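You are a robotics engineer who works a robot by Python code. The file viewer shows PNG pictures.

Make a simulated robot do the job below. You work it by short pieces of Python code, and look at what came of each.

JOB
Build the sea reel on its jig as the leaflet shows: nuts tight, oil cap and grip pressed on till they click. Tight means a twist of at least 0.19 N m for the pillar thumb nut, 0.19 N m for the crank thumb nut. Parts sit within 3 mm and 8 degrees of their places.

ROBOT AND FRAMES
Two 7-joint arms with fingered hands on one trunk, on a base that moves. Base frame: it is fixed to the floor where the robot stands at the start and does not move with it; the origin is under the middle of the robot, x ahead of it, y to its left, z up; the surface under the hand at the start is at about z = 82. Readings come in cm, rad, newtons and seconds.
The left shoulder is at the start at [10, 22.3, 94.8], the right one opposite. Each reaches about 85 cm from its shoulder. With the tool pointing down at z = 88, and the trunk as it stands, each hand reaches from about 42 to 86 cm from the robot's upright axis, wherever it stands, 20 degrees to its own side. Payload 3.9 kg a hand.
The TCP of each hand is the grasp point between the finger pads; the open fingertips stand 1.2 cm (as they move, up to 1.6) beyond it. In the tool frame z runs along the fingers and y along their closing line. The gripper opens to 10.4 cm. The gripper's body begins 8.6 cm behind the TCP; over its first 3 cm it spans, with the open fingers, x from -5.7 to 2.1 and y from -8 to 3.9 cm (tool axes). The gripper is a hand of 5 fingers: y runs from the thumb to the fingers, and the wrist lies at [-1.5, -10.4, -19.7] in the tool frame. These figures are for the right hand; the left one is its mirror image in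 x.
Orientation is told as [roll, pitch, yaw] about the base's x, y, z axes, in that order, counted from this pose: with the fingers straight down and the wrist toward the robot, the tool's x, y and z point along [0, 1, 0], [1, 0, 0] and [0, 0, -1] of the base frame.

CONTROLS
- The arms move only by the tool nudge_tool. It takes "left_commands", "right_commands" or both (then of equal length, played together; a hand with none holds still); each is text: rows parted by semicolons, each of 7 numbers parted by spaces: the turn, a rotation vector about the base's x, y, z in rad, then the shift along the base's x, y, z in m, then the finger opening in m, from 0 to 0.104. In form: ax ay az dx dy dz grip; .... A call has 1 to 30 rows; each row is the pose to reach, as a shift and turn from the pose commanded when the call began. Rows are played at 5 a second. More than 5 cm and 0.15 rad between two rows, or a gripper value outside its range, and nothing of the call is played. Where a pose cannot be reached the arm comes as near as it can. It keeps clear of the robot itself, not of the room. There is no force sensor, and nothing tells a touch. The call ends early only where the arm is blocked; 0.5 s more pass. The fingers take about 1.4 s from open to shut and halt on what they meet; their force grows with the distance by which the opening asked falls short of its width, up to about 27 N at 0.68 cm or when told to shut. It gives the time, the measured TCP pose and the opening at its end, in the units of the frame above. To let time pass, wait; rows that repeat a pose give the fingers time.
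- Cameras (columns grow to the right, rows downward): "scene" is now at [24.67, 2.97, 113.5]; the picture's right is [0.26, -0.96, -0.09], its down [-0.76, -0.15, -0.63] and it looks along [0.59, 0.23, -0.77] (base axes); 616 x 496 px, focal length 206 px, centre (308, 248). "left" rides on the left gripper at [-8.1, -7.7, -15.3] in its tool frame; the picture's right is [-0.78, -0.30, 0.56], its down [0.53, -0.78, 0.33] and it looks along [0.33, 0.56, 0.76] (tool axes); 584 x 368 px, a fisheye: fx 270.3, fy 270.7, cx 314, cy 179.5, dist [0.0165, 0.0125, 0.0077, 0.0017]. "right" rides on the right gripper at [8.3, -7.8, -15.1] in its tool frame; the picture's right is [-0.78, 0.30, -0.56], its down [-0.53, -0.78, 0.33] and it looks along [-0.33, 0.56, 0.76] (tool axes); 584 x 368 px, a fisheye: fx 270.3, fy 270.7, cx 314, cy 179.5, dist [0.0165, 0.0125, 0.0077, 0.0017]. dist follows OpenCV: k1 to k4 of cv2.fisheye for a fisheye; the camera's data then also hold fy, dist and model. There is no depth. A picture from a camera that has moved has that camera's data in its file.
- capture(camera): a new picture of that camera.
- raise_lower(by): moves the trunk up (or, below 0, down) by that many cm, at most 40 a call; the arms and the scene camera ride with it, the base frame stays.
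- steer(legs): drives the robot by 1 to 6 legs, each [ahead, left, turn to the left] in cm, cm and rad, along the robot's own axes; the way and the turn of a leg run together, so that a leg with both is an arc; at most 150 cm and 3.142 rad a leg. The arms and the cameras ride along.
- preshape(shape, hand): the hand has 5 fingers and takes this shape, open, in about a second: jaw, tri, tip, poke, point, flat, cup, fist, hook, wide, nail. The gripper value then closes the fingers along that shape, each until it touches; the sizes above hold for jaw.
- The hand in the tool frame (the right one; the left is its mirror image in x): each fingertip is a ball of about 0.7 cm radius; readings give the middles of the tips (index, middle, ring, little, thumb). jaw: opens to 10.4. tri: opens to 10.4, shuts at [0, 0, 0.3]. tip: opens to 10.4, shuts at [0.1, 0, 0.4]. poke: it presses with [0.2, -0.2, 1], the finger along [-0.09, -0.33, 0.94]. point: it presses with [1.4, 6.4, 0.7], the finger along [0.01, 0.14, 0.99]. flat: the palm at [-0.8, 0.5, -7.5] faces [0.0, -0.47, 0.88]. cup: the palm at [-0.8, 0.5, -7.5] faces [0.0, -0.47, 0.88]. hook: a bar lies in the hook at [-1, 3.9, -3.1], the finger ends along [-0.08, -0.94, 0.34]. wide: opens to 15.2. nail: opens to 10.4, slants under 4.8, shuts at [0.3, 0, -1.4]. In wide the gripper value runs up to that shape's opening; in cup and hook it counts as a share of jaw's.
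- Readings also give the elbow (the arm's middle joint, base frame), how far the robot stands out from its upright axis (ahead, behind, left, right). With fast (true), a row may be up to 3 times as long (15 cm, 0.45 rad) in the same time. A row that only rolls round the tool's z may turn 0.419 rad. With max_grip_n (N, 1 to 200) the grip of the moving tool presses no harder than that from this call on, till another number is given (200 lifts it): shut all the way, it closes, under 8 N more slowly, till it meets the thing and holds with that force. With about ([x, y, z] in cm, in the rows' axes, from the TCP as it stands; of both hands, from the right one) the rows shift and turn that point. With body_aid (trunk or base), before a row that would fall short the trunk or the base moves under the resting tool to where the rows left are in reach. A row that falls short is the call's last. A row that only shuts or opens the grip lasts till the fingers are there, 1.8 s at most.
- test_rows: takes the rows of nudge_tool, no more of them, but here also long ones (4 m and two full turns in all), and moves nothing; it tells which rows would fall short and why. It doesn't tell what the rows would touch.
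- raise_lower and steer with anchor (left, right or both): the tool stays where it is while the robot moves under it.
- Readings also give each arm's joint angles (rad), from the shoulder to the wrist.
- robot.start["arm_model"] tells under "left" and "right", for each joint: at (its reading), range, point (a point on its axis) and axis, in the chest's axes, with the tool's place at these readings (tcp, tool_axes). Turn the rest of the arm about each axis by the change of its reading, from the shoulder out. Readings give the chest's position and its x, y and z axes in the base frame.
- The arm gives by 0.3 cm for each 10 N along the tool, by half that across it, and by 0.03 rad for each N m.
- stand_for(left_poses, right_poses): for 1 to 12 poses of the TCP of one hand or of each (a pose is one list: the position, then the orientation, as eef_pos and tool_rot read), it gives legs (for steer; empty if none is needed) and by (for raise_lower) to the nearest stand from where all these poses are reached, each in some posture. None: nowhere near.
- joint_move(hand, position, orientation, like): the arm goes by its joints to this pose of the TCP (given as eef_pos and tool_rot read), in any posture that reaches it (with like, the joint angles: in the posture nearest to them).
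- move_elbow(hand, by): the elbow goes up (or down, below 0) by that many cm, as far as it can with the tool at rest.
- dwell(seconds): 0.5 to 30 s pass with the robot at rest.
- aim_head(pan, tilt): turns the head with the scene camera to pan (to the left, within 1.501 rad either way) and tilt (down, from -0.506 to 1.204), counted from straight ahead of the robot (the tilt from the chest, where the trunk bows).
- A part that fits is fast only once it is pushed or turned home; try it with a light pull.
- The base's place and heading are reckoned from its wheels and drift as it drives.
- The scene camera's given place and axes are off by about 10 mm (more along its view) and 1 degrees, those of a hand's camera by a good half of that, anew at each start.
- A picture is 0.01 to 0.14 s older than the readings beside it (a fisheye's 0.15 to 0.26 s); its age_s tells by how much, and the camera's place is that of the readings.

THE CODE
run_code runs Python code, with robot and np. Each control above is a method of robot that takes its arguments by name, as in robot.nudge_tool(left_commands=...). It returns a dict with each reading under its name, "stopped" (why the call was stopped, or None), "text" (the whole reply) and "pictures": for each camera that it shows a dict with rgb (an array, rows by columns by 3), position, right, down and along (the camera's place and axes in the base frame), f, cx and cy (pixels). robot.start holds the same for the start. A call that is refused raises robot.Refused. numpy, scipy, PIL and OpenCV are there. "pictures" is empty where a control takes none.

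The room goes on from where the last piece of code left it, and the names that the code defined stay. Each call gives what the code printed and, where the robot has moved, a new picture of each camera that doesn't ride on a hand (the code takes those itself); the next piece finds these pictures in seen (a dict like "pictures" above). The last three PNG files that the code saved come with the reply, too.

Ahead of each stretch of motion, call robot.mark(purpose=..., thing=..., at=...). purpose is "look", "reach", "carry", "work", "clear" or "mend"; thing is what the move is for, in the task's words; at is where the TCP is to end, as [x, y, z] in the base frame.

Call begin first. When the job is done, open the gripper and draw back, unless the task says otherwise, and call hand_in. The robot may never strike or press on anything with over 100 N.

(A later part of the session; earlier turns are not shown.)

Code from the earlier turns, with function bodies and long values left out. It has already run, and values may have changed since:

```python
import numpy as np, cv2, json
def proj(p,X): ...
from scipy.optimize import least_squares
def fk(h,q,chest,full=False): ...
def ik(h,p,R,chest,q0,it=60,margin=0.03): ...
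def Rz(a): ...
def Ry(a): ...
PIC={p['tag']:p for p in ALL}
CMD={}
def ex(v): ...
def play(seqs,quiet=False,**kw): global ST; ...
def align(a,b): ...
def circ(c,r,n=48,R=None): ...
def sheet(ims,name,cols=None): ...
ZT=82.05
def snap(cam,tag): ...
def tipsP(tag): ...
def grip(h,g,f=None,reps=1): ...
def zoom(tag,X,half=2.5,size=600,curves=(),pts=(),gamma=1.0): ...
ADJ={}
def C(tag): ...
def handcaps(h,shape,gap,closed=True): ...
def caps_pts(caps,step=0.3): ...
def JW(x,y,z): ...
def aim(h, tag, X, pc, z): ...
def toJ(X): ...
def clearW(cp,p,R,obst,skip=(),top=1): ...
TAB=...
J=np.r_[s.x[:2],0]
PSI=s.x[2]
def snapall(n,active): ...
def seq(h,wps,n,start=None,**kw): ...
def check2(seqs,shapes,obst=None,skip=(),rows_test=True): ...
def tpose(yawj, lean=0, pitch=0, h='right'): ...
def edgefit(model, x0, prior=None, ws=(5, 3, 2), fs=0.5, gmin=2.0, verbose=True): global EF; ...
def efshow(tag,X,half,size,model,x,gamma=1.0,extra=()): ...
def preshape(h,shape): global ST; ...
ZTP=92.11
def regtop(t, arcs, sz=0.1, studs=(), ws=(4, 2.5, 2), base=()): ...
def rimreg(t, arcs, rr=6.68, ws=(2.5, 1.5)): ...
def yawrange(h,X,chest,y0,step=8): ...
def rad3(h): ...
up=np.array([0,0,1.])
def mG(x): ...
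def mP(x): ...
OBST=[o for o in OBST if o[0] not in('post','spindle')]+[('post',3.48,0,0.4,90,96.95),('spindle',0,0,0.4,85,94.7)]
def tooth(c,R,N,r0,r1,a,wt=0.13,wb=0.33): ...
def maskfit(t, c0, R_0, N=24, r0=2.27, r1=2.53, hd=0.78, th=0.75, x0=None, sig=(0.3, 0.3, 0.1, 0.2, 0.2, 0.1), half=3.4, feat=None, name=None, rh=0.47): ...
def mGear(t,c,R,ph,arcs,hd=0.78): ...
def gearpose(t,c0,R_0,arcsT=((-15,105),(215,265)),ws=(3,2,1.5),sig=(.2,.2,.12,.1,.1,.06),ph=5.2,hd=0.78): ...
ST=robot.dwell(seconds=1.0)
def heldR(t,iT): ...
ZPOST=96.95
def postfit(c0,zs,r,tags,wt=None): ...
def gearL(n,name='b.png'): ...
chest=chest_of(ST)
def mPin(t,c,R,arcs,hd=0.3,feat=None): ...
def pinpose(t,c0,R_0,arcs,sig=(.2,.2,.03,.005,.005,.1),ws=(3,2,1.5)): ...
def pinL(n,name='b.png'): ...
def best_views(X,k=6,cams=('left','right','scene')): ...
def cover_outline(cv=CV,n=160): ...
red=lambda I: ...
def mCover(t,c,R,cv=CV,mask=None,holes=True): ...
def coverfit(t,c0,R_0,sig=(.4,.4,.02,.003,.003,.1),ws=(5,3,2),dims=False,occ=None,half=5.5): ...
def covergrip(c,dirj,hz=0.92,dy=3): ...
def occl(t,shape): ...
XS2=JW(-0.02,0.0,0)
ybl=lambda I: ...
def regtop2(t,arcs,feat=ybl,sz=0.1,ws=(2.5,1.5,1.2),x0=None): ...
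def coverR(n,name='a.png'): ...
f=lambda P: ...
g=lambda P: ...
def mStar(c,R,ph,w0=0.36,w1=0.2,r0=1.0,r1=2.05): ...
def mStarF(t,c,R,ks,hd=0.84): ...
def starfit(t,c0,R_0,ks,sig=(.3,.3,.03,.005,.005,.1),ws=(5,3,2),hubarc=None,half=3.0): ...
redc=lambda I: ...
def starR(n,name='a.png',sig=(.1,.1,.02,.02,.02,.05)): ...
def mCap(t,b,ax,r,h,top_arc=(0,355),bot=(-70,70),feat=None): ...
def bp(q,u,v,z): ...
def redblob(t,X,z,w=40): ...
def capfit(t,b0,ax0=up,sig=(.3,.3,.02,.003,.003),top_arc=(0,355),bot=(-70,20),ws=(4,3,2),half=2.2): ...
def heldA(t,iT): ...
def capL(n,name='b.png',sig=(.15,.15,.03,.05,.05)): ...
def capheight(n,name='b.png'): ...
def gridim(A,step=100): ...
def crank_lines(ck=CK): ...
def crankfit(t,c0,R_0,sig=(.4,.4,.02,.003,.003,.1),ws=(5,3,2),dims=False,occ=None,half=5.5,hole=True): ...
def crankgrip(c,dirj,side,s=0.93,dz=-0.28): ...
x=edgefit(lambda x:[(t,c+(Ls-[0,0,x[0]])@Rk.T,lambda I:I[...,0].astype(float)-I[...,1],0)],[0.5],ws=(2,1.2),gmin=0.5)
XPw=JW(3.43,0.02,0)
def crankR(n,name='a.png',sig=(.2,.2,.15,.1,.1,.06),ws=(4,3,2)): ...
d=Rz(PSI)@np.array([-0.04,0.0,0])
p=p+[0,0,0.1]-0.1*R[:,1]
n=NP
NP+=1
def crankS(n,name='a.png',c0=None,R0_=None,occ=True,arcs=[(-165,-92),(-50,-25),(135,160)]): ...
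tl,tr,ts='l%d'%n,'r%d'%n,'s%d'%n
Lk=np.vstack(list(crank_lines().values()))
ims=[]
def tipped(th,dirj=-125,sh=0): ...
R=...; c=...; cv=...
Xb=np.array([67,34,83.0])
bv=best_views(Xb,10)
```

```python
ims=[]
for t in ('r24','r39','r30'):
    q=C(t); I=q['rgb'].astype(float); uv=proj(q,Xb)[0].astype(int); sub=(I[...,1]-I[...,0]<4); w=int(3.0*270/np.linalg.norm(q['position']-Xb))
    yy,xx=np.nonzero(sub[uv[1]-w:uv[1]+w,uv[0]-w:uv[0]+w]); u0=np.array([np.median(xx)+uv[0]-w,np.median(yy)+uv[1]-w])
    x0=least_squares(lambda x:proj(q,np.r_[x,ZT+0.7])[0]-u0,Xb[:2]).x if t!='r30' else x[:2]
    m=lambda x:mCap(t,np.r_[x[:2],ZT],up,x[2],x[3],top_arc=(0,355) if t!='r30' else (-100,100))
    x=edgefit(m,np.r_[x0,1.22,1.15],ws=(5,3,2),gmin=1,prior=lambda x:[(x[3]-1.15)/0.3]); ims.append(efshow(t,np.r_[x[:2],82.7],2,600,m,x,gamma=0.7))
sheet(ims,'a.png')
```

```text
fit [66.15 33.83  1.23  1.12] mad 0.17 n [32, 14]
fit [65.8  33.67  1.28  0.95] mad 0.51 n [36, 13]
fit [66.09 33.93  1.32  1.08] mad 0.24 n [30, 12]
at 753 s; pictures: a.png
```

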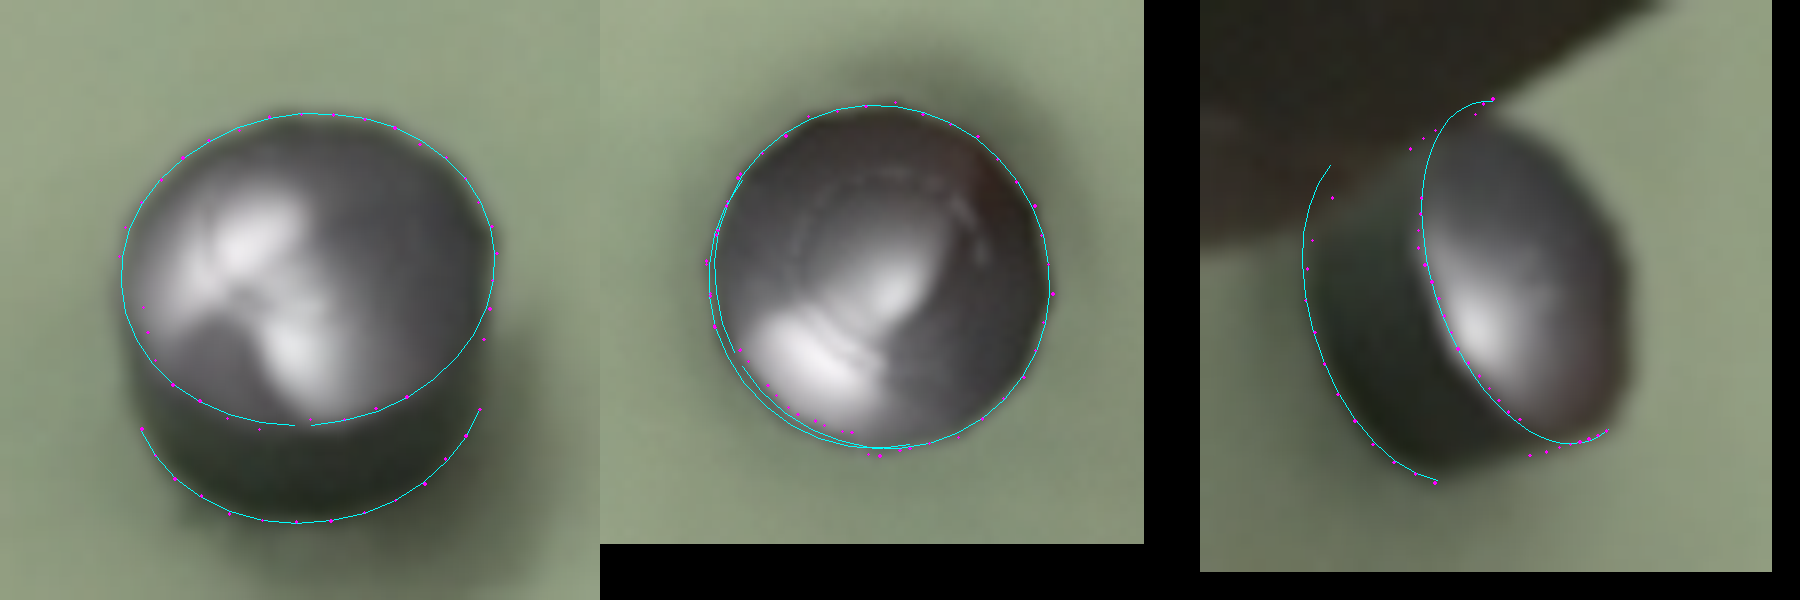

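```python
TAB['bn']=((66.05,33.85),1.3,83.45)
SW=[]
for g,cl in ((2.2,True),(3.4,False)):
    P,rr,nm=caps_pts(handcaps('left','tri',g,cl),0.4)
    for z in (97.0,97.8,98.6,99.3): SW.append(np.c_[np.hypot(P[:,0],P[:,1]),z-P[:,2],rr])
SW=np.vstack(SW)
def sweepclear(cp,p,R):
    W=p+cp[0]@R.T; rho=np.hypot(*(W[:,:2]-XPw[:2]).T); d=np.hypot(rho[:,None]-SW[:,0],W[:,2:3]-SW[:,1])-SW[:,2]-cp[1][:,None]
    i=np.unravel_index(d.argmin(),d.shape); return round(float(d.min()),2),cp[2][i[0]]
pcT=np.array([0,-0.05,0.35]); uK=Rz(PSI+np.radians(-125))[:,0]; NOSE=XPw+4.98*uK+[0,0,95.7]
cpT=caps_pts(handcaps('right','tip',1.3,True),0.4); cpTo=caps_pts(handcaps('right','tip',2.6,False),0.4)
for yaw in (145,155,165,175):
  for lean in (-55,-65,-75,-85):
    R=tpose(yaw,lean); p=NOSE-R@pcT
    q,e=ik('right',p,R,chest,[2.0,1.16,-2.1,2.2,2.3,-0.3,-0.64],it=200); q2,e2=ik('right',p,R,chest,ST['right_joint angles'],it=200)
    print(yaw,lean,sweepclear(cpT,p,R),clearW(cpTo,p,R,OBST)[0],round(e,2),q,round(e2,2),q2,np.round(fk('right',q2,chest,True)[2][3]))
print(yawrange('left',XPw+[0,0,97.3],chest,-90)); print(yawrange('left',XPw+[0,0,99],chest,-90))
```

```text
145 -55 (0.35, 'lprox') (1.4, 'nR', 'ttip') 0.0 [ 1.76  1.   -1.54  2.33  2.22 -0.62 -1.84] 0.01 [ 1.68  1.   -1.45  2.33  2.16 -0.66 -1.79] [ 37. -19. 106.]
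145 -65 (1.22, 'ttip') (1.39, 'nR', 'ttip') 0.01 [ 1.58  1.07 -1.46  2.38  2.23 -0.52 -2.06] 0.0 [ 1.53  1.07 -1.39  2.38  2.19 -0.54 -2.03] [ 35. -21. 103.]
145 -75 (1.23, 'ttip') (1.38, 'nR', 'ttip') 0.0 [ 1.29  1.11 -1.27  2.4   2.28 -0.47 -2.33] 0.01 [ 1.33  1.11 -1.31  2.4   2.31 -0.46 -2.36] [ 33. -22. 101.]
145 -85 (1.24, 'ttip') (1.37, 'nR', 'ttip') 0.0 [ 0.84  1.05 -0.9   2.39  2.26 -0.52 -2.55] 0.0 [ 1.04  1.11 -1.13  2.39  2.46 -0.44 -2.73] [ 31. -22.  97.]
155 -55 (0.57, 'lprox') (1.4, 'nR', 'ttip') 0.01 [ 1.65  0.95 -1.43  2.21  2.37 -0.83 -2.07] 0.0 [ 1.6   0.94 -1.36  2.21  2.33 -0.85 -2.03] [ 38. -18. 104.]
155 -65 (1.02, 'ttip') (1.39, 'nR', 'ttip') 0.0 [ 1.48  1.01 -1.34  2.25  2.4  -0.75 -2.28] 0.0 [ 1.45  1.01 -1.3   2.25  2.38 -0.76 -2.27] [ 36. -19. 102.]
155 -75 (1.02, 'ttip') (1.38, 'nR', 'ttip') 0.0 [ 1.25  1.04 -1.19  2.26  2.46 -0.71 -2.53] 0.0 [ 1.28  1.04 -1.22  2.26  2.48 -0.7  -2.54] [ 34. -20.  99.]
155 -85 (1.03, 'ttip') (1.37, 'nR', 'ttip') 0.0 [ 0.97  1.02 -0.98  2.25  2.5  -0.73 -2.75] 0.0 [ 1.07  1.05 -1.11  2.25  2.59 -0.69 -2.84] [ 33. -21.  96.]
165 -55 (0.74, 'lprox') (1.4, 'nR', 'ttip') 0.0 [ 1.6   0.87 -1.36  2.09  2.45 -1.02 -2.22] 0.0 [ 1.56  0.87 -1.31  2.09  2.42 -1.04 -2.19] [ 39. -16. 103.]
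165 -65 (0.79, 'ttip') (1.39, 'nR', 'ttip') 0.01 [ 1.45  0.93 -1.28  2.12  2.5  -0.97 -2.42] 0.0 [ 1.42  0.93 -1.25  2.12  2.48 -0.98 -2.4 ] [ 38. -17. 101.]
165 -75 (0.8, 'ttip') (1.38, 'nR', 'ttip') 0.0 [ 1.26  0.96 -1.17  2.13  2.55 -0.94 -2.63] 0.0 [ 1.27  0.96 -1.18  2.13  2.56 -0.93 -2.63] [ 36. -18.  98.]
165 -85 (0.81, 'ttip') (1.37, 'nR', 'ttip') 0.0 [ 1.05  0.94 -1.03  2.11  2.59 -0.95 -2.83] 0.0 [ 1.11  0.96 -1.11  2.11  2.64 -0.93 -2.88] [ 35. -19.  96.]
175 -55 (0.56, 'ttip') (1.4, 'nR', 'ttip') 0.0 [ 1.57  0.79 -1.32  1.97  2.5  -1.22 -2.33] 0.0 [ 1.54  0.78 -1.29  1.97  2.48 -1.23 -2.32] [ 41. -14. 103.]
175 -65 (0.57, 'ttip') (1.39, 'nR', 'ttip') 0.0 [ 1.43  0.84 -1.25  1.99  2.55 -1.17 -2.51] 0.0 [ 1.42  0.83 -1.23  1.99  2.54 -1.18 -2.5 ] [ 39. -15. 100.]
175 -75 (0.58, 'ttip') (1.38, 'nR', 'ttip') 0.0 [ 1.28  0.86 -1.16  1.99  2.6  -1.16 -2.69] 0.0 [ 1.29  0.86 -1.18  1.99  2.6  -1.15 -2.7 ] [ 38. -16.  98.]
175 -85 (0.59, 'ttip') (1.37, 'nR', 'ttip') 0.0 [ 1.08  0.84 -1.01  1.97  2.61 -1.18 -2.83] 0.0 [ 1.16  0.86 -1.11  1.97  2.67 -1.15 -2.9 ] [ 37. -16.  95.]
[(-250, array([ 2.27,  0.04, -1.85,  1.63,  2.26, -1.96, -2.91]), array([  0.,  19., 123.])), (118, array([ 2.75, -0.28, -2.45,  1.59,  2.81, -1.6 ,  2.93]), array([-11.,   9., 133.]))]
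[(-242, array([ 2.32,  0.04, -1.89,  1.57,  2.37, -1.95, -2.85]), array([ -1.,  19., 125.])), (118, array([ 2.77, -0.26, -2.44,  1.57,  2.81, -1.64,  2.93]), array([-11.,  10., 133.]))]
at 753 s; pictures: none, as the robot has not moved
```

```python
c,Rk=tipped(0.14,-124.5)
def crank_obst(c,R):
    o=[]
    for s_ in np.arange(-2.37,5.0,0.35):
        X=toJ(c+s_*R[:,0])[0]; o.append(('crank',X[0],X[1],np.interp(s_,[-2.37,4.98],[1.06,0.74]),X[2]-0.6,X[2]))
    X=toJ(c+4.98*R[:,0]+0.7*R[:,2])[0]; return o+[('kpin',X[0],X[1],0.33,X[2]-0.7,X[2]+0.7)]
OBST[:]=[o for o in OBST if o[0] not in('crank','kpin')]+crank_obst(c,Rk)
RN=tpose(147,-65); NS=c+4.7*Rk[:,0]-0.3*Rk[:,2]; pN=NS-RN@pcT; print(toJ(NS))
p,R=CMD['right']; zN=RN[:,2]
s=seq('right',[(p+4*uK+[0,0,1.0],tpose(146,-25),6),(pN-4.0*zN+[0,0,0.7],RN,3.2),(pN-1.6*zN,RN,2.8)],None,start=(p,R,10.4),v=2.5,w=0.135,blend=1.5)
print(clearW(caps_pts(handcaps('right','tip',10.4,False),0.4),p,R,OBST,top=2))
check2({'right':s+[(pN,RN,2.8)]},{'left':('tri',2.3,False),'right':('tip',2.8,False)})
check2({'right':s[:5]},{'left':('tri',2.3,False),'right':('tip',7,False)},rows_test=False)
```

```text
[[ 0.77 -3.86 95.16]]
[(3.82, 'cap', 'itip'), (3.86, 'cap', 'itip')]
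12 rows {'left': (99,), 'right': (0.54, 'crank', 'ttip', 11), 'both': (11.0, 0)}
every row is in reach
5 rows {'left': (99,), 'right': (3.1, 'cap', 'itip', 0), 'both': (11.0, 0)}
at 753 s; pictures: scene
```

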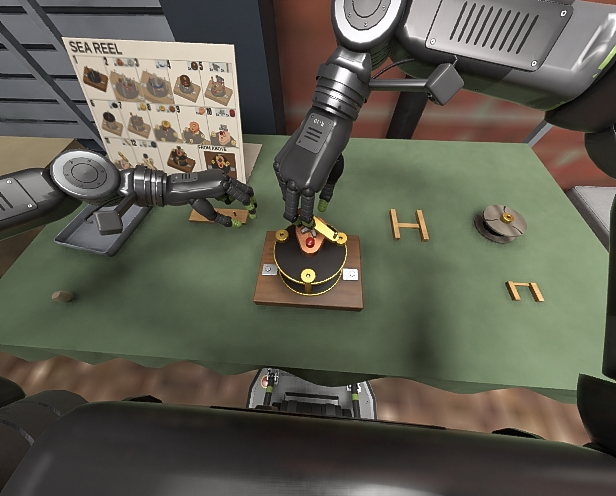

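```python
robot.mark(purpose='mend',thing='crank',at=list(map(float,pN)))
preshape('right','tip')
play({'right':s})
snapall(NP,'right'); n=NP; NP+=1
tl,tr,ts='l%d'%n,'r%d'%n,'s%d'%n
def ballc(t,X,r=0.72):
    o=C(t)['position']; return circ(X,r,30,align(up,(o-X)/np.linalg.norm(o-X)))
def holdview(n,c,Rk,name):
    tl,tr,ts='l%d'%n,'r%d'%n,'s%d'%n
    regtop(tl,[(25,50),(90,165)]); rimreg(ts,[(90,165),(195,230)])
    T=tipsP(tr)[[0,4]]; print(toJ(T)); pb=c+4.98*Rk[:,0]
    cv=[(c+Lk@Rk.T,'cyan'),(c-0.6*Rk[:,2]+Lk@Rk.T,'yellow'),(circ(pb+1.35*Rk[:,2],0.2,20,Rk),'red')]
    sheet([zoom(t,c+s_*Rk[:,0],h_,sz,curves=cv+[(ballc(t,x),'magenta') for x in T]+ex_) for t,s_,h_,sz,ex_ in ((tr,3,5,800,[(circ(J+[0,0,ZTP],6.8,90),'red'),(circ(JW(1.98,-5.45,93.5),1.2),'red')]),(tl,2.5,4.5,800,[]),(ts,4,4.5,650,[]))],name)
holdview(n,c,Rk,'b.png')
```

```text
right tip 753.8 [-0.1  -0.11 -0.04] 9.29 [[0.11, 5.79, 0.14], [-0.87, -0.42, -4.32], [-2.54, -0.72, -5.48], [-3.59, -0.79, -6.14], [0.0, -5.78, 0.2]]
right t=756.6 pos [37.78 28.25 95.81] err [-0.12  0.03 -0.18] rerr [ 0.03 -0.14 -0.01] gap 2.77
fit [ 0.06 -0.06 -0.06] mad 0.11 n [10, 30]
fit [-0.06  0.01  6.55] mad 0.08 n [25, 11]
[[-1.79 -4.   95.49]
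 [ 1.57 -6.21 95.58]]
at 757 s; pictures: scene
```

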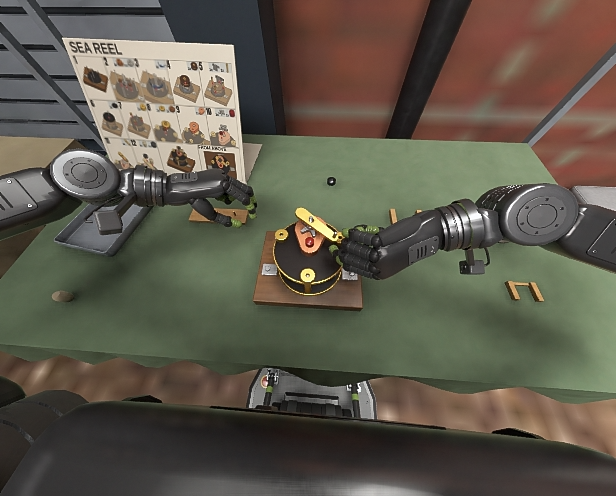

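View /workdir/runs/start0/b.png

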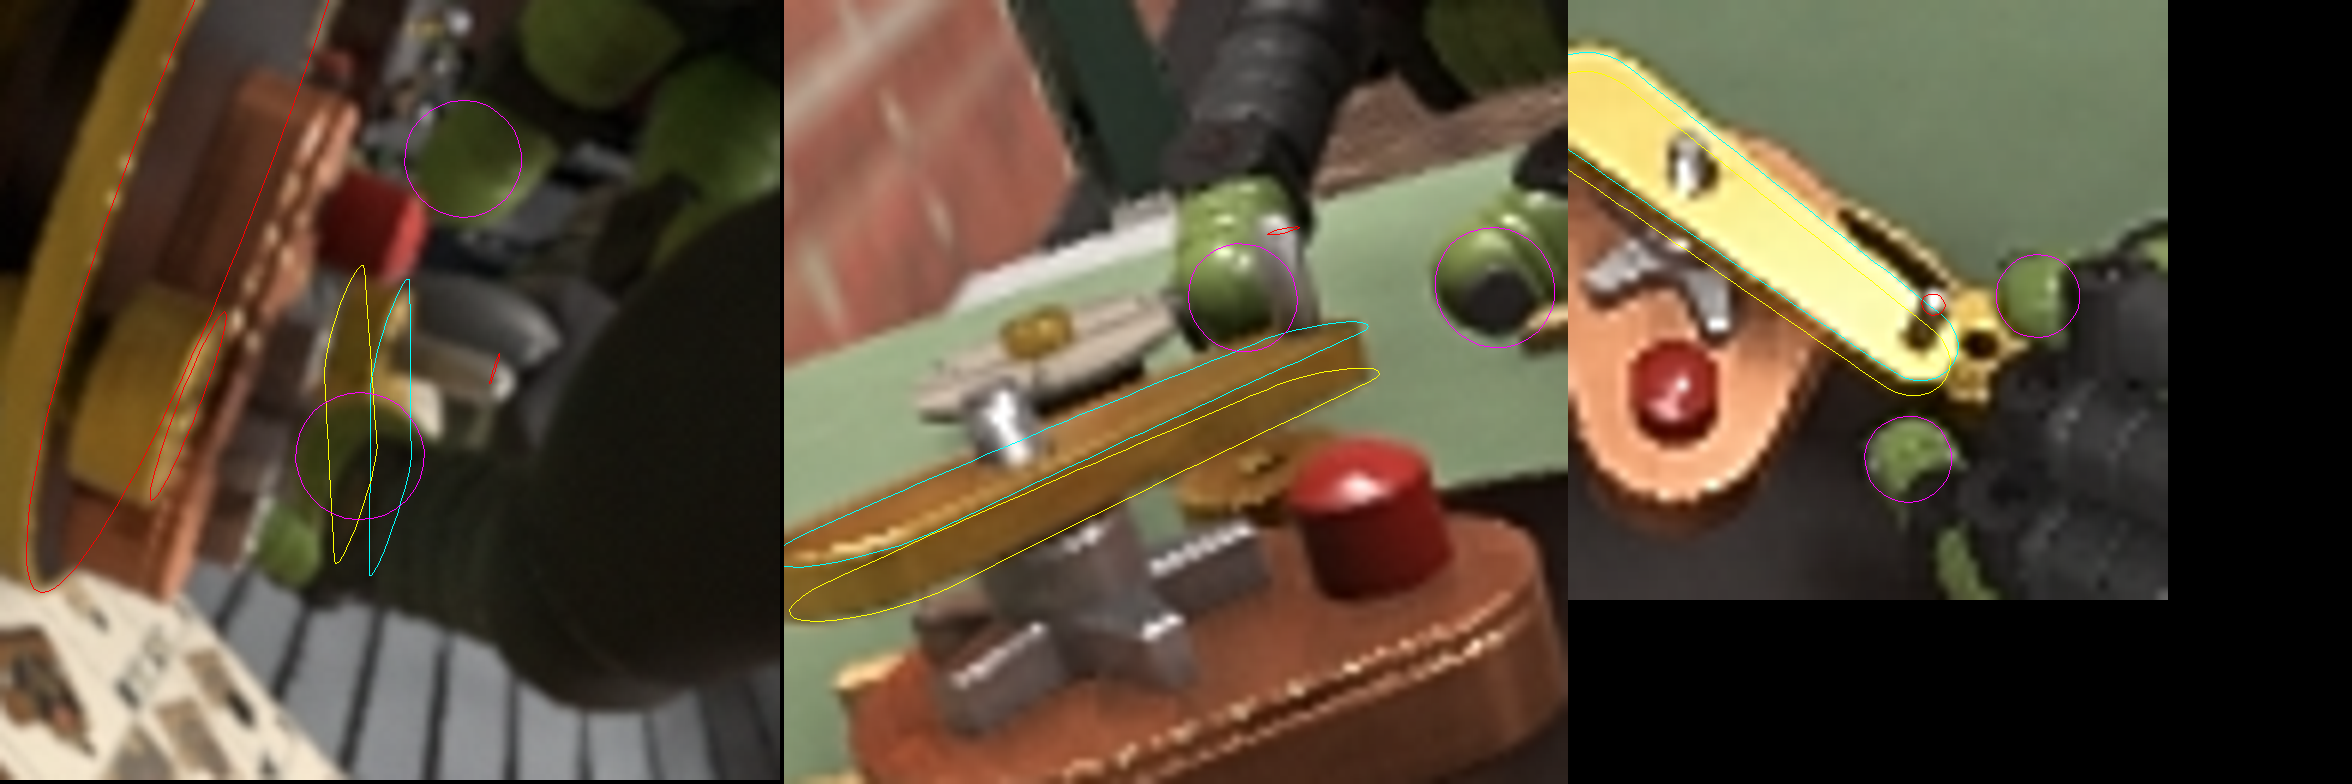

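```python
print(toJ(C(tr)['position']))
imc=zoom(tr,XS2+[0,0,94.2],2.0,800,gamma=0.65).rotate(90,expand=True)
p,R=CMD['right']; pN2=pN+[0,0,0.18]+Rz(PSI)@[0.08,0,0]
play({'right':[(p+(pN2-p)*a,R,2.7) for a in (0.45,0.85,1.0)]},max_grip_n=7)
snapall(NP,'right'); n=NP; NP+=1
holdview(n,c,Rk,'a.png')
sheet([imc,zoom('r%d'%n,XS2+[0,0,94.2],2.0,800,gamma=0.65).rotate(90,expand=True)],'b.png')
```

```text
[[ -3.63 -23.93  95.46]]
right t=757.7 pos [38.47 29.45 95.45] err [-0.09 -0.11 -0.04] rerr [-0.07 -0.09 -0.01] gap 2.8
fit [ 0.02 -0.09 -0.04] mad 0.14 n [10, 30]
fit [-0.08 -0.01  6.54] mad 0.11 n [25, 11]
[[-1.04 -2.76 95.13]
 [ 2.43 -5.09 95.17]]
at 758 s; pictures: scene, b.png
```

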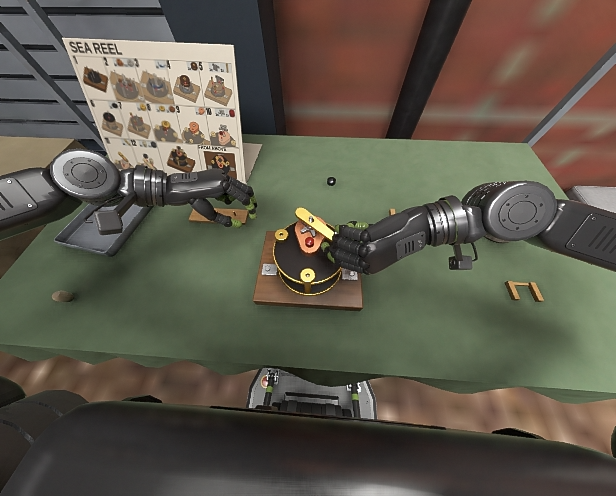

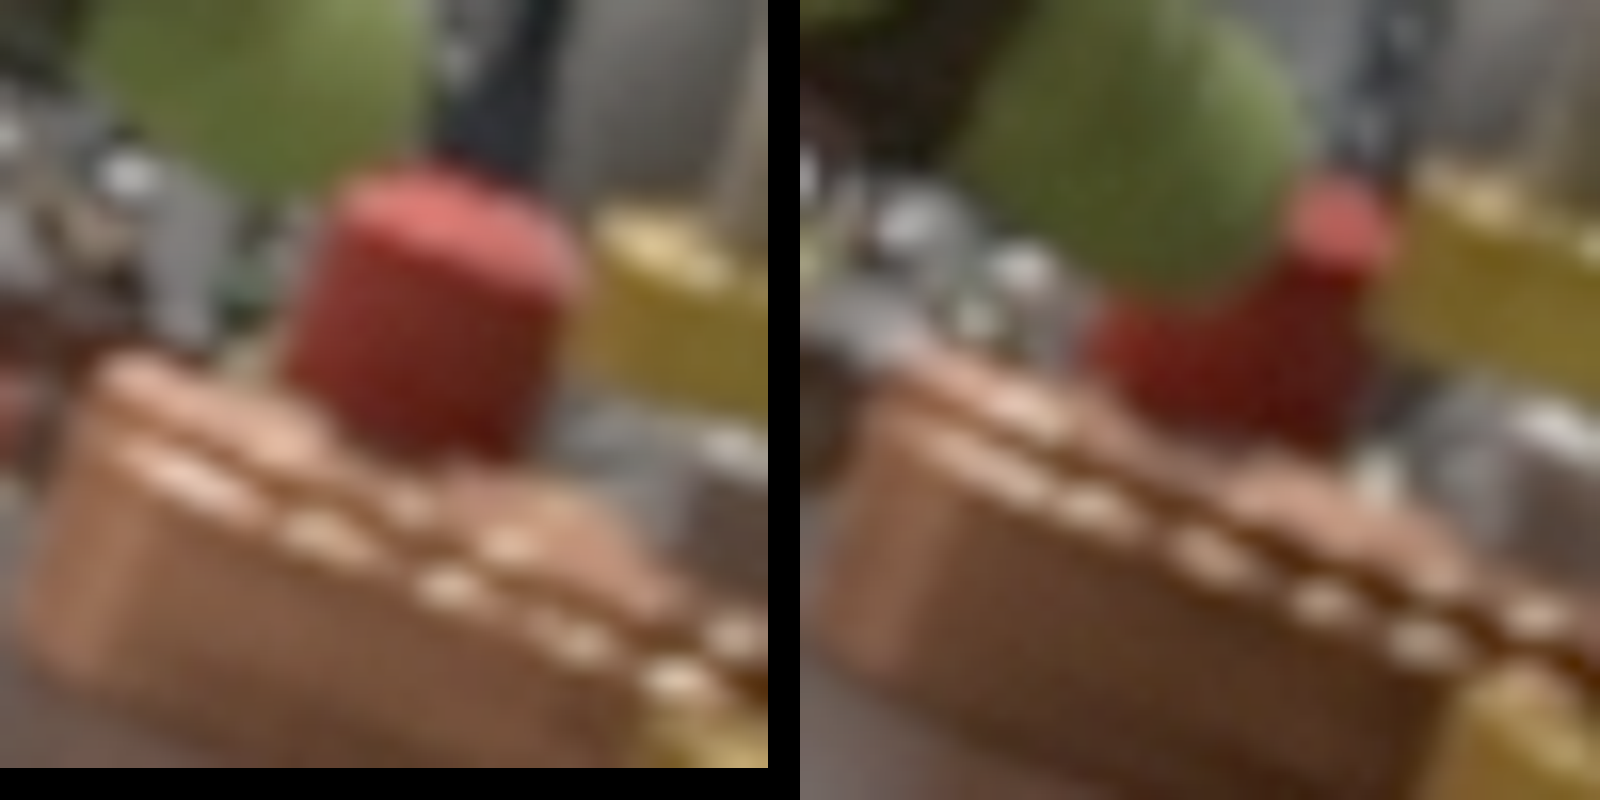

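View /workdir/runs/start0/a.png

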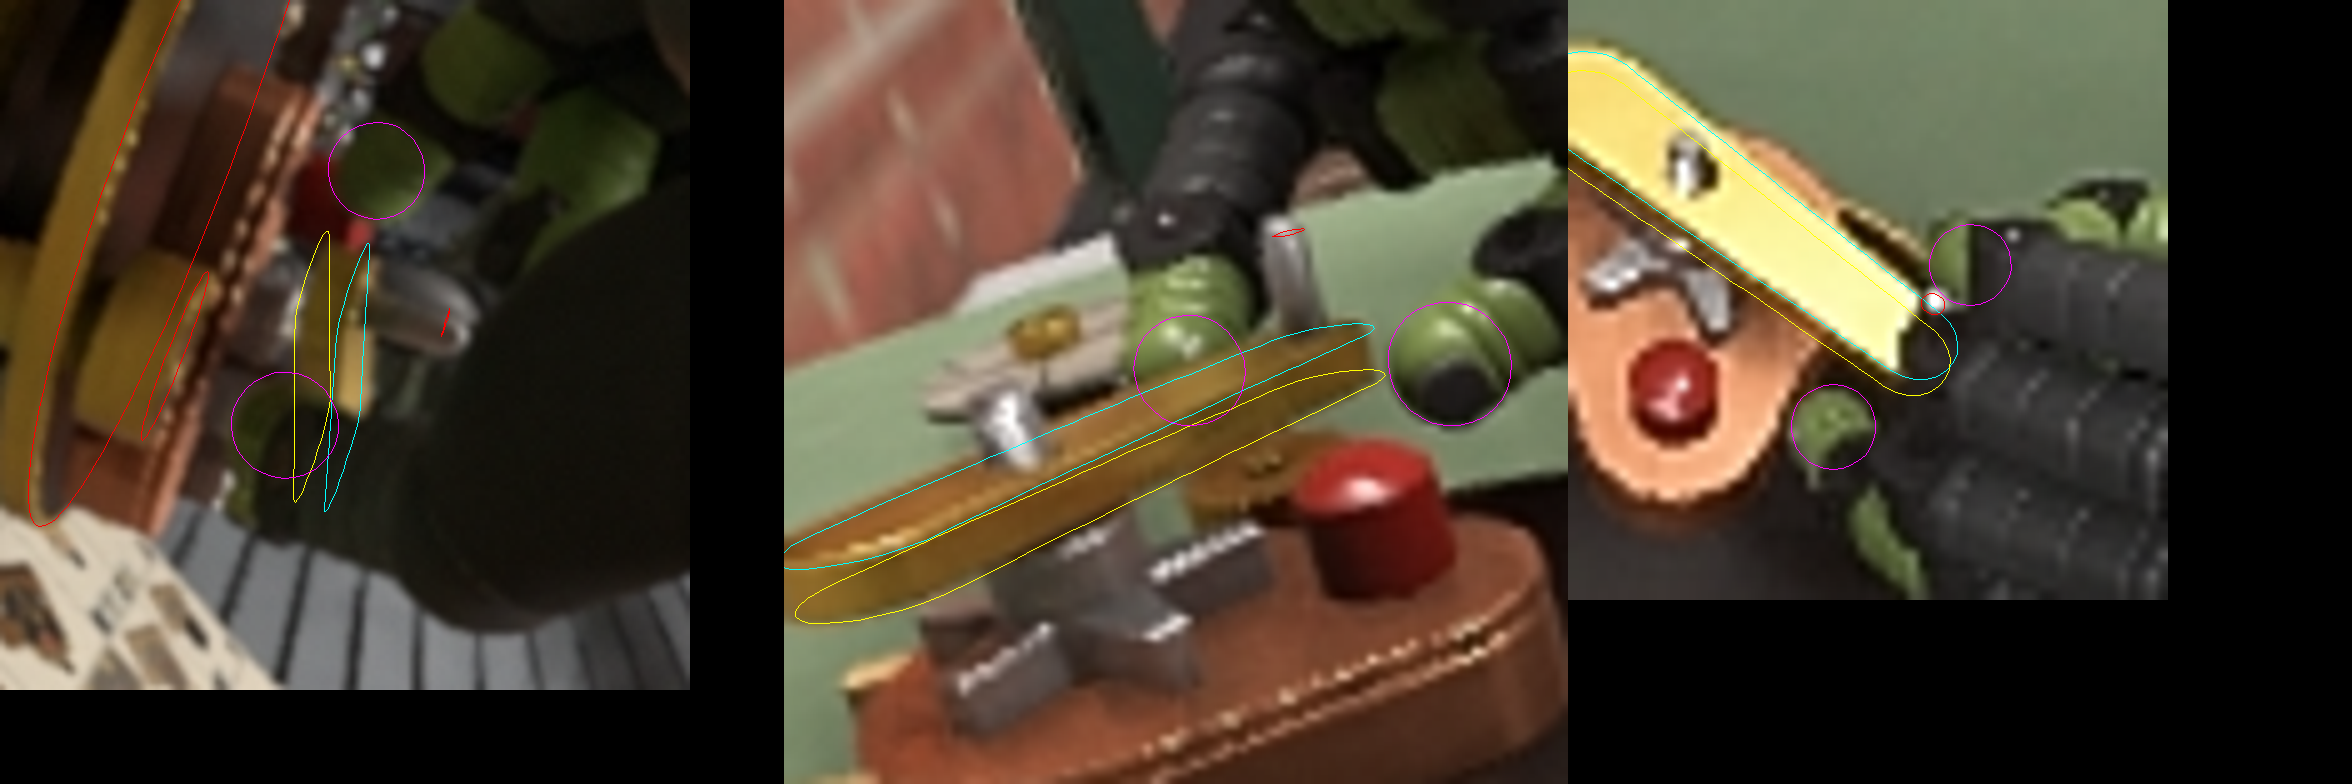

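```python
grip('right',0.0,6,3)
p,R=CMD['right']
play({'right':[(p+[0,0,z],R,0.0) for z in (0.18,0.38,0.52)]},max_grip_n=6); print(ST['right_fingertips'])
snapall(NP,'right'); n=NP; NP+=1
c,Rk=tipped(0.0,-125)
holdview(n,c,Rk,'b.png')
```

```text
right t=759.7 pos [38.44 29.42 95.43] err [-0.12 -0.14 -0.06] rerr [-0.07 -0.09 -0.01] gap 1.16
tips [0.01, 1.42, 0.47] [-0.02, -1.16, 0.25]
right t=760.6 pos [38.54 29.56 95.85] err [-0.02  0.   -0.16] rerr [-0.18 -0.05  0.04] gap 1.13
[[0.01, 1.42, 0.47], [-0.8, -0.23, -5.82], [-2.51, -0.47, -6.54], [-3.7, -0.56, -6.97], [-0.02, -1.16, 0.25]]
fit [ 0.02 -0.09 -0.04] mad 0.10 n [10, 30]
fit [-0.06  0.    6.55] mad 0.12 n [25, 11]
[[-0.43 -2.96 95.57]
 [ 1.64 -4.52 95.69]]
at 761 s; pictures: scene
```

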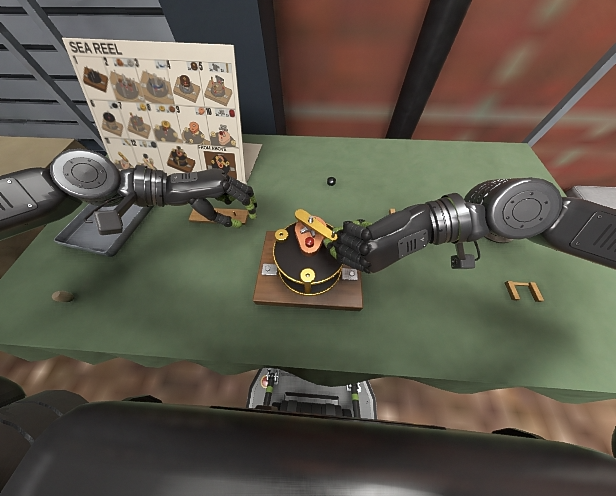

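View /workdir/runs/start0/b.png

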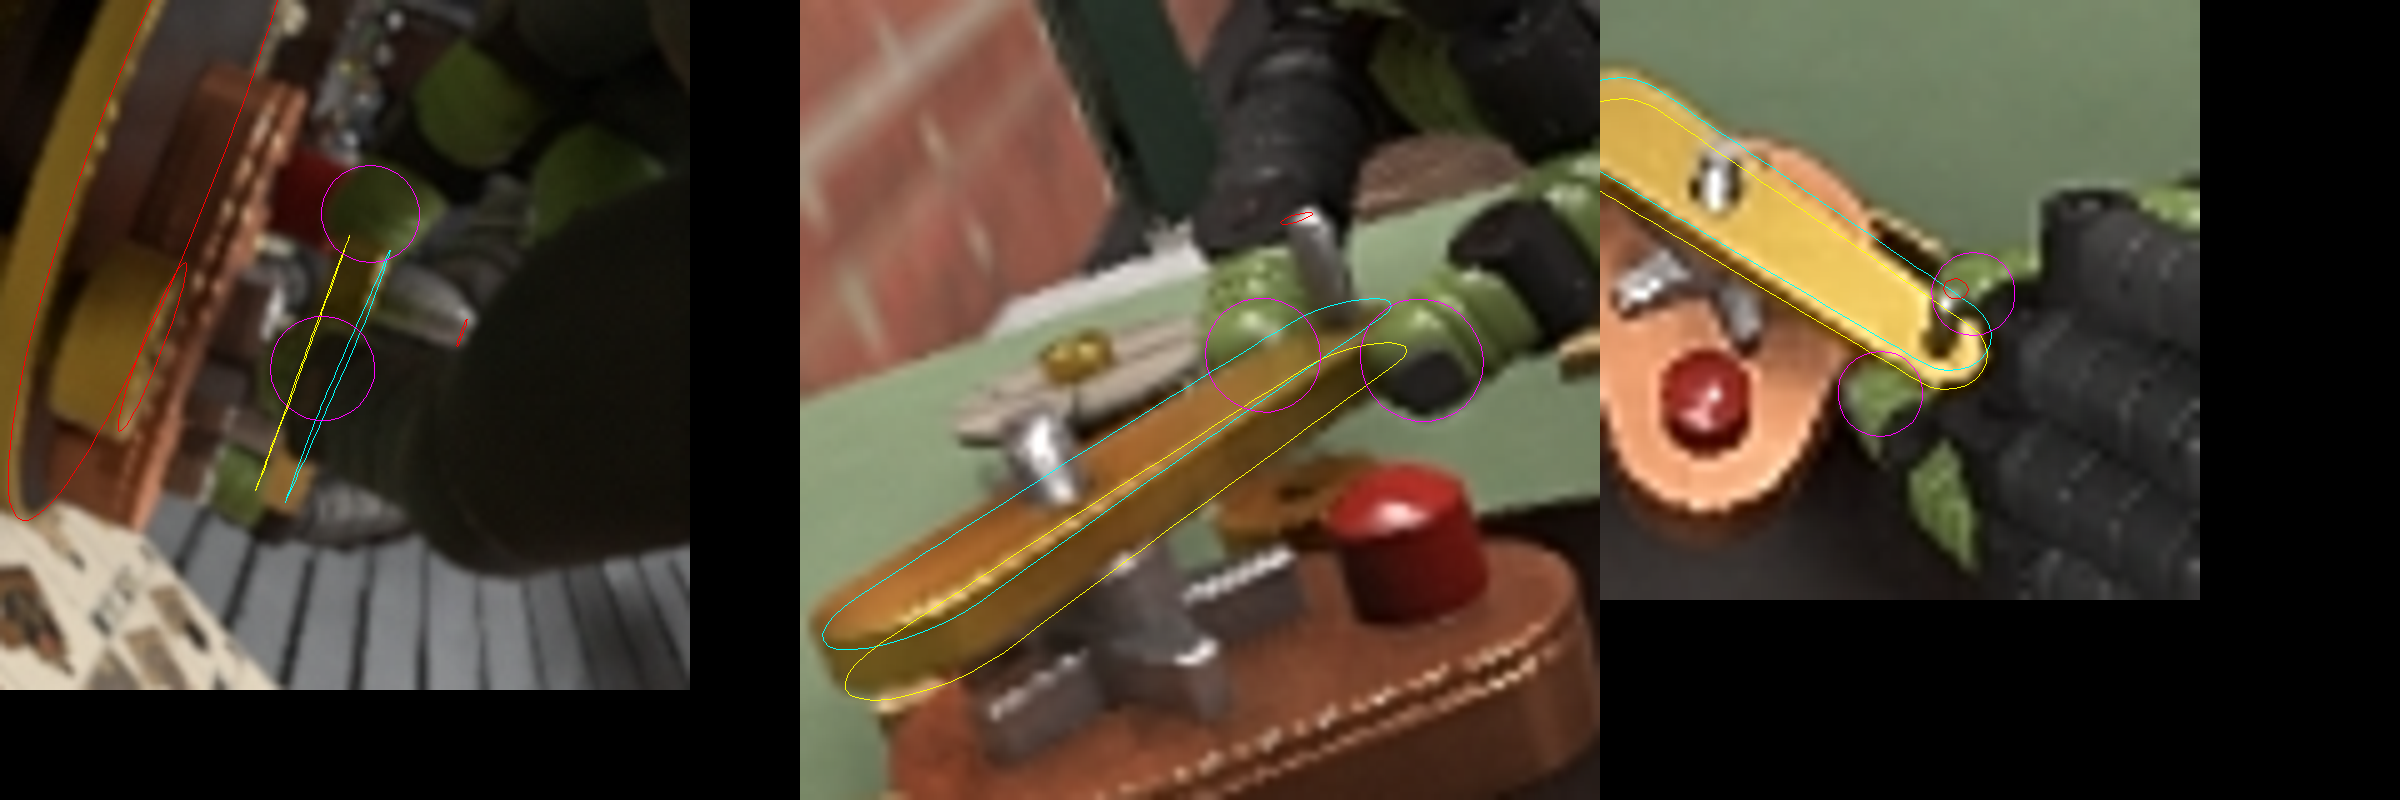

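```python
OBST[:]=[o for o in OBST if o[0] not in('crank','kpin')]+crank_obst(*tipped(0,-125))
cB_=np.array([66.05,33.85,ZT]); RBp=tpose(15,0,h='left'); pBp=cB_+[0,0,1.28]-RBp@np.array([0,-0.03,0])
pl,Rl=CMD['left']; p,R=CMD['right']
sL=seq('left',[(pl+[6,0,2.5],None,3.0),(pBp+[-5,4,8],tpose(0,0,h='left'),3.4),(pBp+[0,0,4],RBp,3.4),(pBp+[0,0,2.0],RBp,3.4)],None,v=3.5,w=0.135,blend=2.5)
p2=p+[0,0,0.06]-0.12*R[:,1]
sR=[(p+(p2-p)*a,R,0.0) for a in (0.3,0.7,1.0)]
check2({'left':sL,'right':sR},{'left':('tri',3.4,False),'right':('tip',1.2,True)},skip=('crank','bn'))
q=ST['left_joint angles']
for r_ in sL[::3]+[sL[-1]]:
    q,e=ik('left',r_[0],r_[1],chest,q,it=100); print(round(e,2),q,r_[0],fk('left',q,chest,True)[2][3])
import textwrap
print(robot.nudge_tool.__doc__ if robot.nudge_tool.__doc__ else '')
```

```text
15 rows {'left': (2.16, 'table', 'mtip', 14), 'right': (0.13, 'kpin', 'itip', 2), 'both': (10.9, 8)}
every row is in reach
0.0 [ 2.07  1.32 -2.03  2.08  2.48 -0.56 -0.8 ] [43.68 48.76 92.38] [ 10.55  80.47 109.3 ]
0.0 [ 2.26  1.07 -2.2   2.01  2.19 -0.37 -0.26] [50.31 46.65 93.53] [ 16.89  78.03 114.67]
0.0 [ 2.51  0.61 -2.51  2.01  1.21 -0.27  1.24] [54.66 43.1  92.64] [ 23.45  68.93 125.21]
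0.0 [ 2.4   0.35 -2.33  1.82  1.35 -0.69  1.47] [59.01 39.55 91.75] [ 29.51  61.8  125.27]
0.0 [ 2.24  0.03 -2.29  1.42  1.53 -0.95  1.61] [64.61 35.04 88.5 ] [ 35.1   52.06 121.75]
0.0 [ 2.15 -0.06 -2.32  1.3   1.53 -0.97  1.67] [66.08 33.86 85.33] [ 36.59  49.58 119.05]
at 761 s; pictures: scene
```

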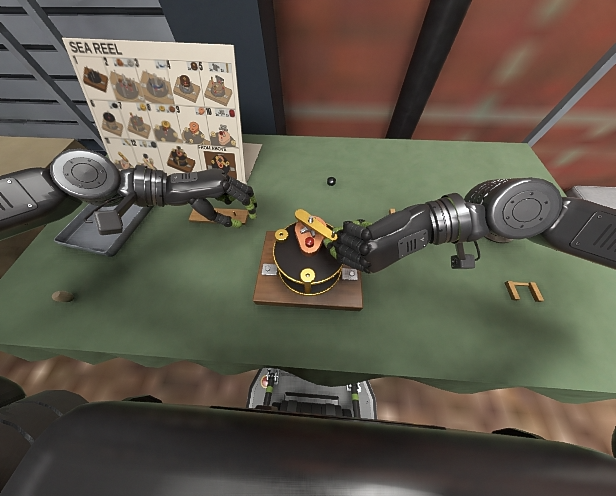

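```python
robot.mark(purpose='reach',thing='crank thumb nut',at=list(map(float,pBp)))
play({'left':sL,'right':sR}); print(ST['right_fingertips'],ST['left_joint angles'])
snapall(NP,'left'); n=NP; NP+=1; t='l%d'%n
RB,HB=1.27,1.12
def bnfit(t,b0,ax0=up,sig=(.3,.3,.02,.003,.003),top_arc=(0,355),bot=(-70,20),ws=(4,3,2),half=2.6):
    m=lambda x:mCap(t,b0+x[:3]+HB*(ax0-ex(np.r_[x[3:5],0])@ax0),ex(np.r_[x[3:5],0])@ax0,RB-0.02,HB,top_arc,bot)
    x=edgefit(m,np.zeros(5),prior=lambda x:x/np.array(sig),ws=ws,gmin=1)
    ax=ex(np.r_[x[3:5],0])@ax0; b=b0+x[:3]+HB*(ax0-ax); pm,Rm=PIC[t]['tool']; iT=(Rm.T@(b-pm-ADJ.get(t,0)),Rm.T@ax)
    print(t,'nut bottom',b,toJ(b),'in tool',iT[0],np.round(iT[1],3),'axis jig',np.round(Rz(-PSI)@ax,3))
    return b,ax,iT,efshow(t,b+0.6*up,half,700,m,x,gamma=0.7)
b,ax,iT,im=bnfit(t,cB_,top_arc=(-30,270),bot=(-30,65),ws=(7,5,3,2)); sheet([im],'a.png')
```

```text
left t=765.0 pos [66.2  33.85 85.31] err [ 0.12 -0.01 -0.02] rerr [ 0.34  0.09 -0.25] gap 3.24
right t=765.0 pos [38.68 29.52 95.9 ] err [ 0.01  0.01 -0.17] rerr [ 0.01 -0.19  0.04] gap 1.04
[[0.02, 1.37, 0.36], [-0.8, -0.23, -5.82], [-2.67, -0.41, -6.57], [-3.6, -0.58, -7.04], [0.1, -0.99, 0.33]] [2.002, 0.04, -2.056, 1.297, 1.299, -1.173, 1.632]
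fit [-0.18 -0.19 -0.    0.    0.  ] mad 0.28 n [35, 14]
l262 nut bottom [65.87 33.66 82.05] [[28.24 -4.5  82.05]] in tool [ 0.04 -0.26  3.2 ] [ 0.01  0.   -1.  ] axis jig [ 0. -0.  1.]
at 765 s; pictures: scene, a.png
```

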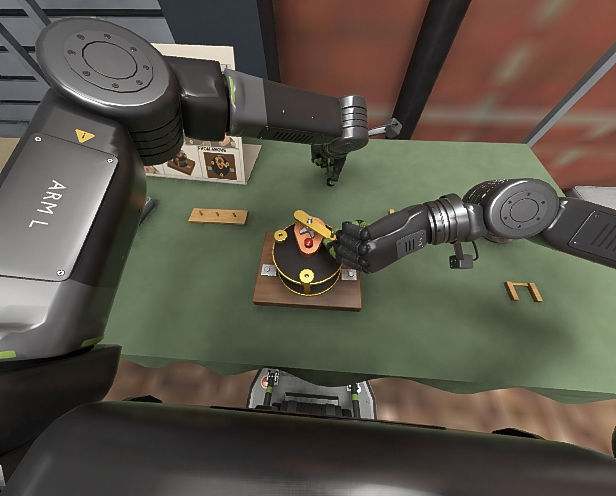

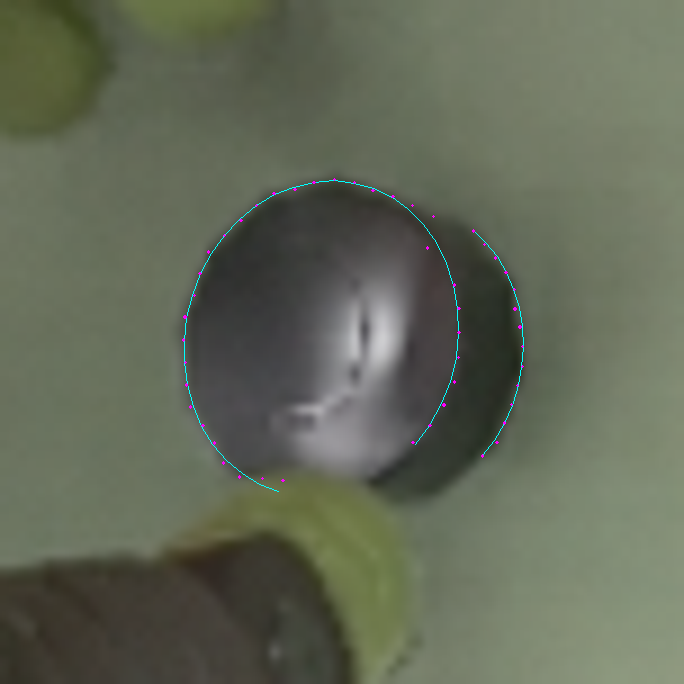

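```python
p,R=CMD['left']; pg=aim('left',t,b,[0,-0.03,0.38],ZT+1.2); print(pg-p)
play({'left':[(p+(pg-p)*np.array([a,a,b_]),R,3.3) for a,b_ in ((0.7,0.4),(1,0.75),(1,0.93),(1,1))]},max_grip_n=8)
snap('left','l%d'%NP); t='l%d'%NP; NP+=1
b,ax,iT,im0=bnfit(t,b,top_arc=(-30,270),bot=(-20,60)); print(tipsP(t)[[0,1,4]])
if abs(iT[0][2]-1.2)<0.12 and np.hypot(iT[0][0],iT[0][1]+0.03)<0.25:
    grip('left',0.0,8,3)
    robot.mark(purpose='carry',thing='crank thumb nut',at=list(map(float,pg+[0,0,2.0])))
    play({'left':[(pg+[0,0,z],R,0.0) for z in (0.4,1.1,2.0)]},max_grip_n=8)
    snap('left','l%d'%NP); t='l%d'%NP; NP+=1
    b,ax,iT,im=bnfit(t,*heldA(t,iT),sig=(.2,.2,.06,.05,.05),top_arc=(-20,260),bot=(-10,55)); print(ST['left_fingertips'],rad3('left'))
    sheet([im0,im],'b.png')
else: sheet([im0],'b.png')
```

```text
[-0.23 -0.04 -2.  ]
left t=766.7 pos [65.96 33.79 83.27] err [ 0.11 -0.03 -0.06] rerr [ 0.34  0.09 -0.25] gap 3.24
fit [ 0.06  0.19  0.01  0.   -0.  ] mad 0.36 n [34, 14]
l263 nut bottom [65.92 33.85 82.06] [[28.33 -4.32 82.06]] in tool [0.02 0.   1.23] [ 0.01  0.   -1.  ] axis jig [-0. -0.  1.]
[[68.33 34.   82.82]
 [67.82 35.61 82.92]
 [63.71 32.82 82.92]]
left t=768.3 pos [65.96 33.78 83.28] err [ 0.11 -0.04 -0.05] rerr [ 0.34  0.09 -0.25] gap 1.91
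tips [-0.96, 1.48, 0.32] [-0.02, -1.96, 0.33]
left t=769.4 pos [65.97 33.75 85.36] err [ 0.12 -0.07  0.03] rerr [ 0.34  0.09 -0.25] gap 1.8
fit [-0.01 -0.1  -0.02  0.04  0.05] mad 0.31 n [31, 14]
l264 nut bottom [65.8  33.67 84.12] [[28.18 -4.48 84.12]] in tool [-0.   -0.07  1.24] [-0.05  0.03 -1.  ] axis jig [ 0.04 -0.05  1.  ]
[[-0.96, 1.48, 0.32], [0.78, 1.4, 0.44], [2.51, -0.5, -6.56], [3.63, -0.61, -6.98], [-0.02, -1.96, 0.33]] (array([-0.16, -0.15]), 1.81)
at 769 s; pictures: scene, b.png
```

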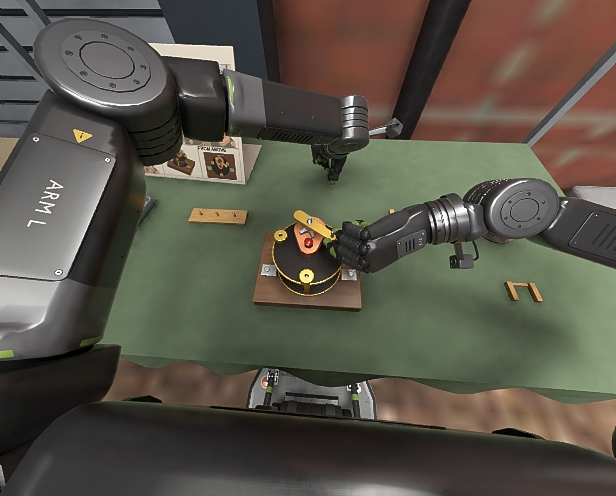

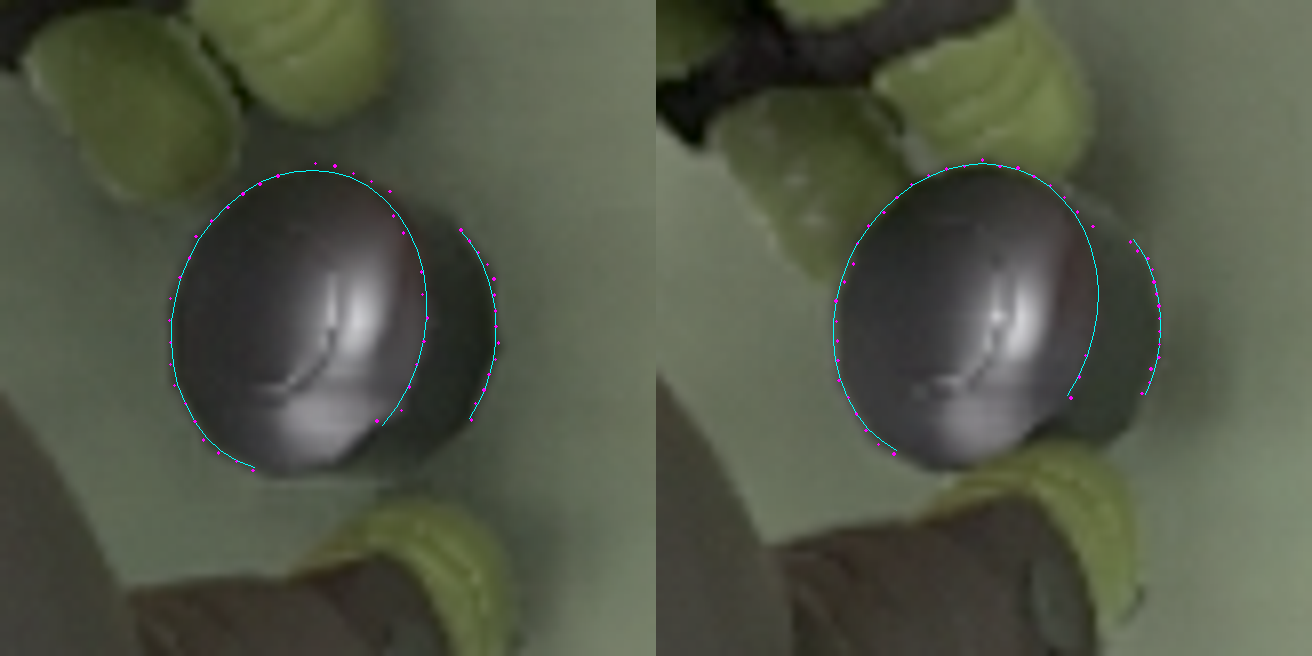

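```python
TAB.pop('bn'); XPw=JW(3.45,0.0,0)
inB=(np.array([-0.02,-0.06,1.23]),np.array([0,0,-1.0]))
p,R=CMD['left']; Rh=tpose(95,0,h='left'); ph_=XPw+[0,0,ZPOST+0.55]-Rh@inB[0]
s=seq('left',[(p+[-1.5,0.3,5],tpose(22,0,h='left'),0),(ph_+[11,1.5,1.5],tpose(60,0,h='left'),0),(ph_+[1.2,0.2,1.6],Rh,0),(ph_,Rh,0)],None,v=3.0,w=0.125,blend=2.5)
check2({'left':s},{'left':('tri',1.9,True),'right':('tip',1.2,True)})
q=ST['left_joint angles']
for r_ in s[::3]+[s[-1]]:
    q,e=ik('left',r_[0],r_[1],chest,q,it=100); print(round(e,2),q,r_[0],fk('left',q,chest,True)[2][3])
```

```text
14 rows {'left': (1.12, 'post', 'ttip', 13), 'right': (99,), 'both': (2.5, 13)}
every row is in reach
0.0 [ 2.03  0.06 -2.03  1.33  1.31 -1.23  1.67] [65.31 33.93 87.15] [ 37.32  53.24 115.8 ]
0.0 [ 2.18  0.07 -1.96  1.45  1.46 -1.52  1.94] [59.96 34.63 93.75] [ 35.56  53.24 120.44]
0.0 [ 2.3   0.08 -1.88  1.55  1.68 -1.79  2.28] [53.06 35.44 99.12] [ 33.61  53.14 124.04]
0.0 [ 2.33  0.05 -1.84  1.59  1.93 -1.95  2.7 ] [ 46.96  34.99 100.28] [ 33.07  52.18 125.09]
0.0 [ 2.54 -0.03 -2.04  1.66  2.32 -1.8   2.97] [41.35 34.23 99.65] [ 29.3   48.88 129.99]
0.0 [ 2.56 -0.05 -2.07  1.7   2.35 -1.75  2.97] [40.64 34.11 98.73] [ 28.86  48.28 130.44]
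at 769 s; pictures: scene
```

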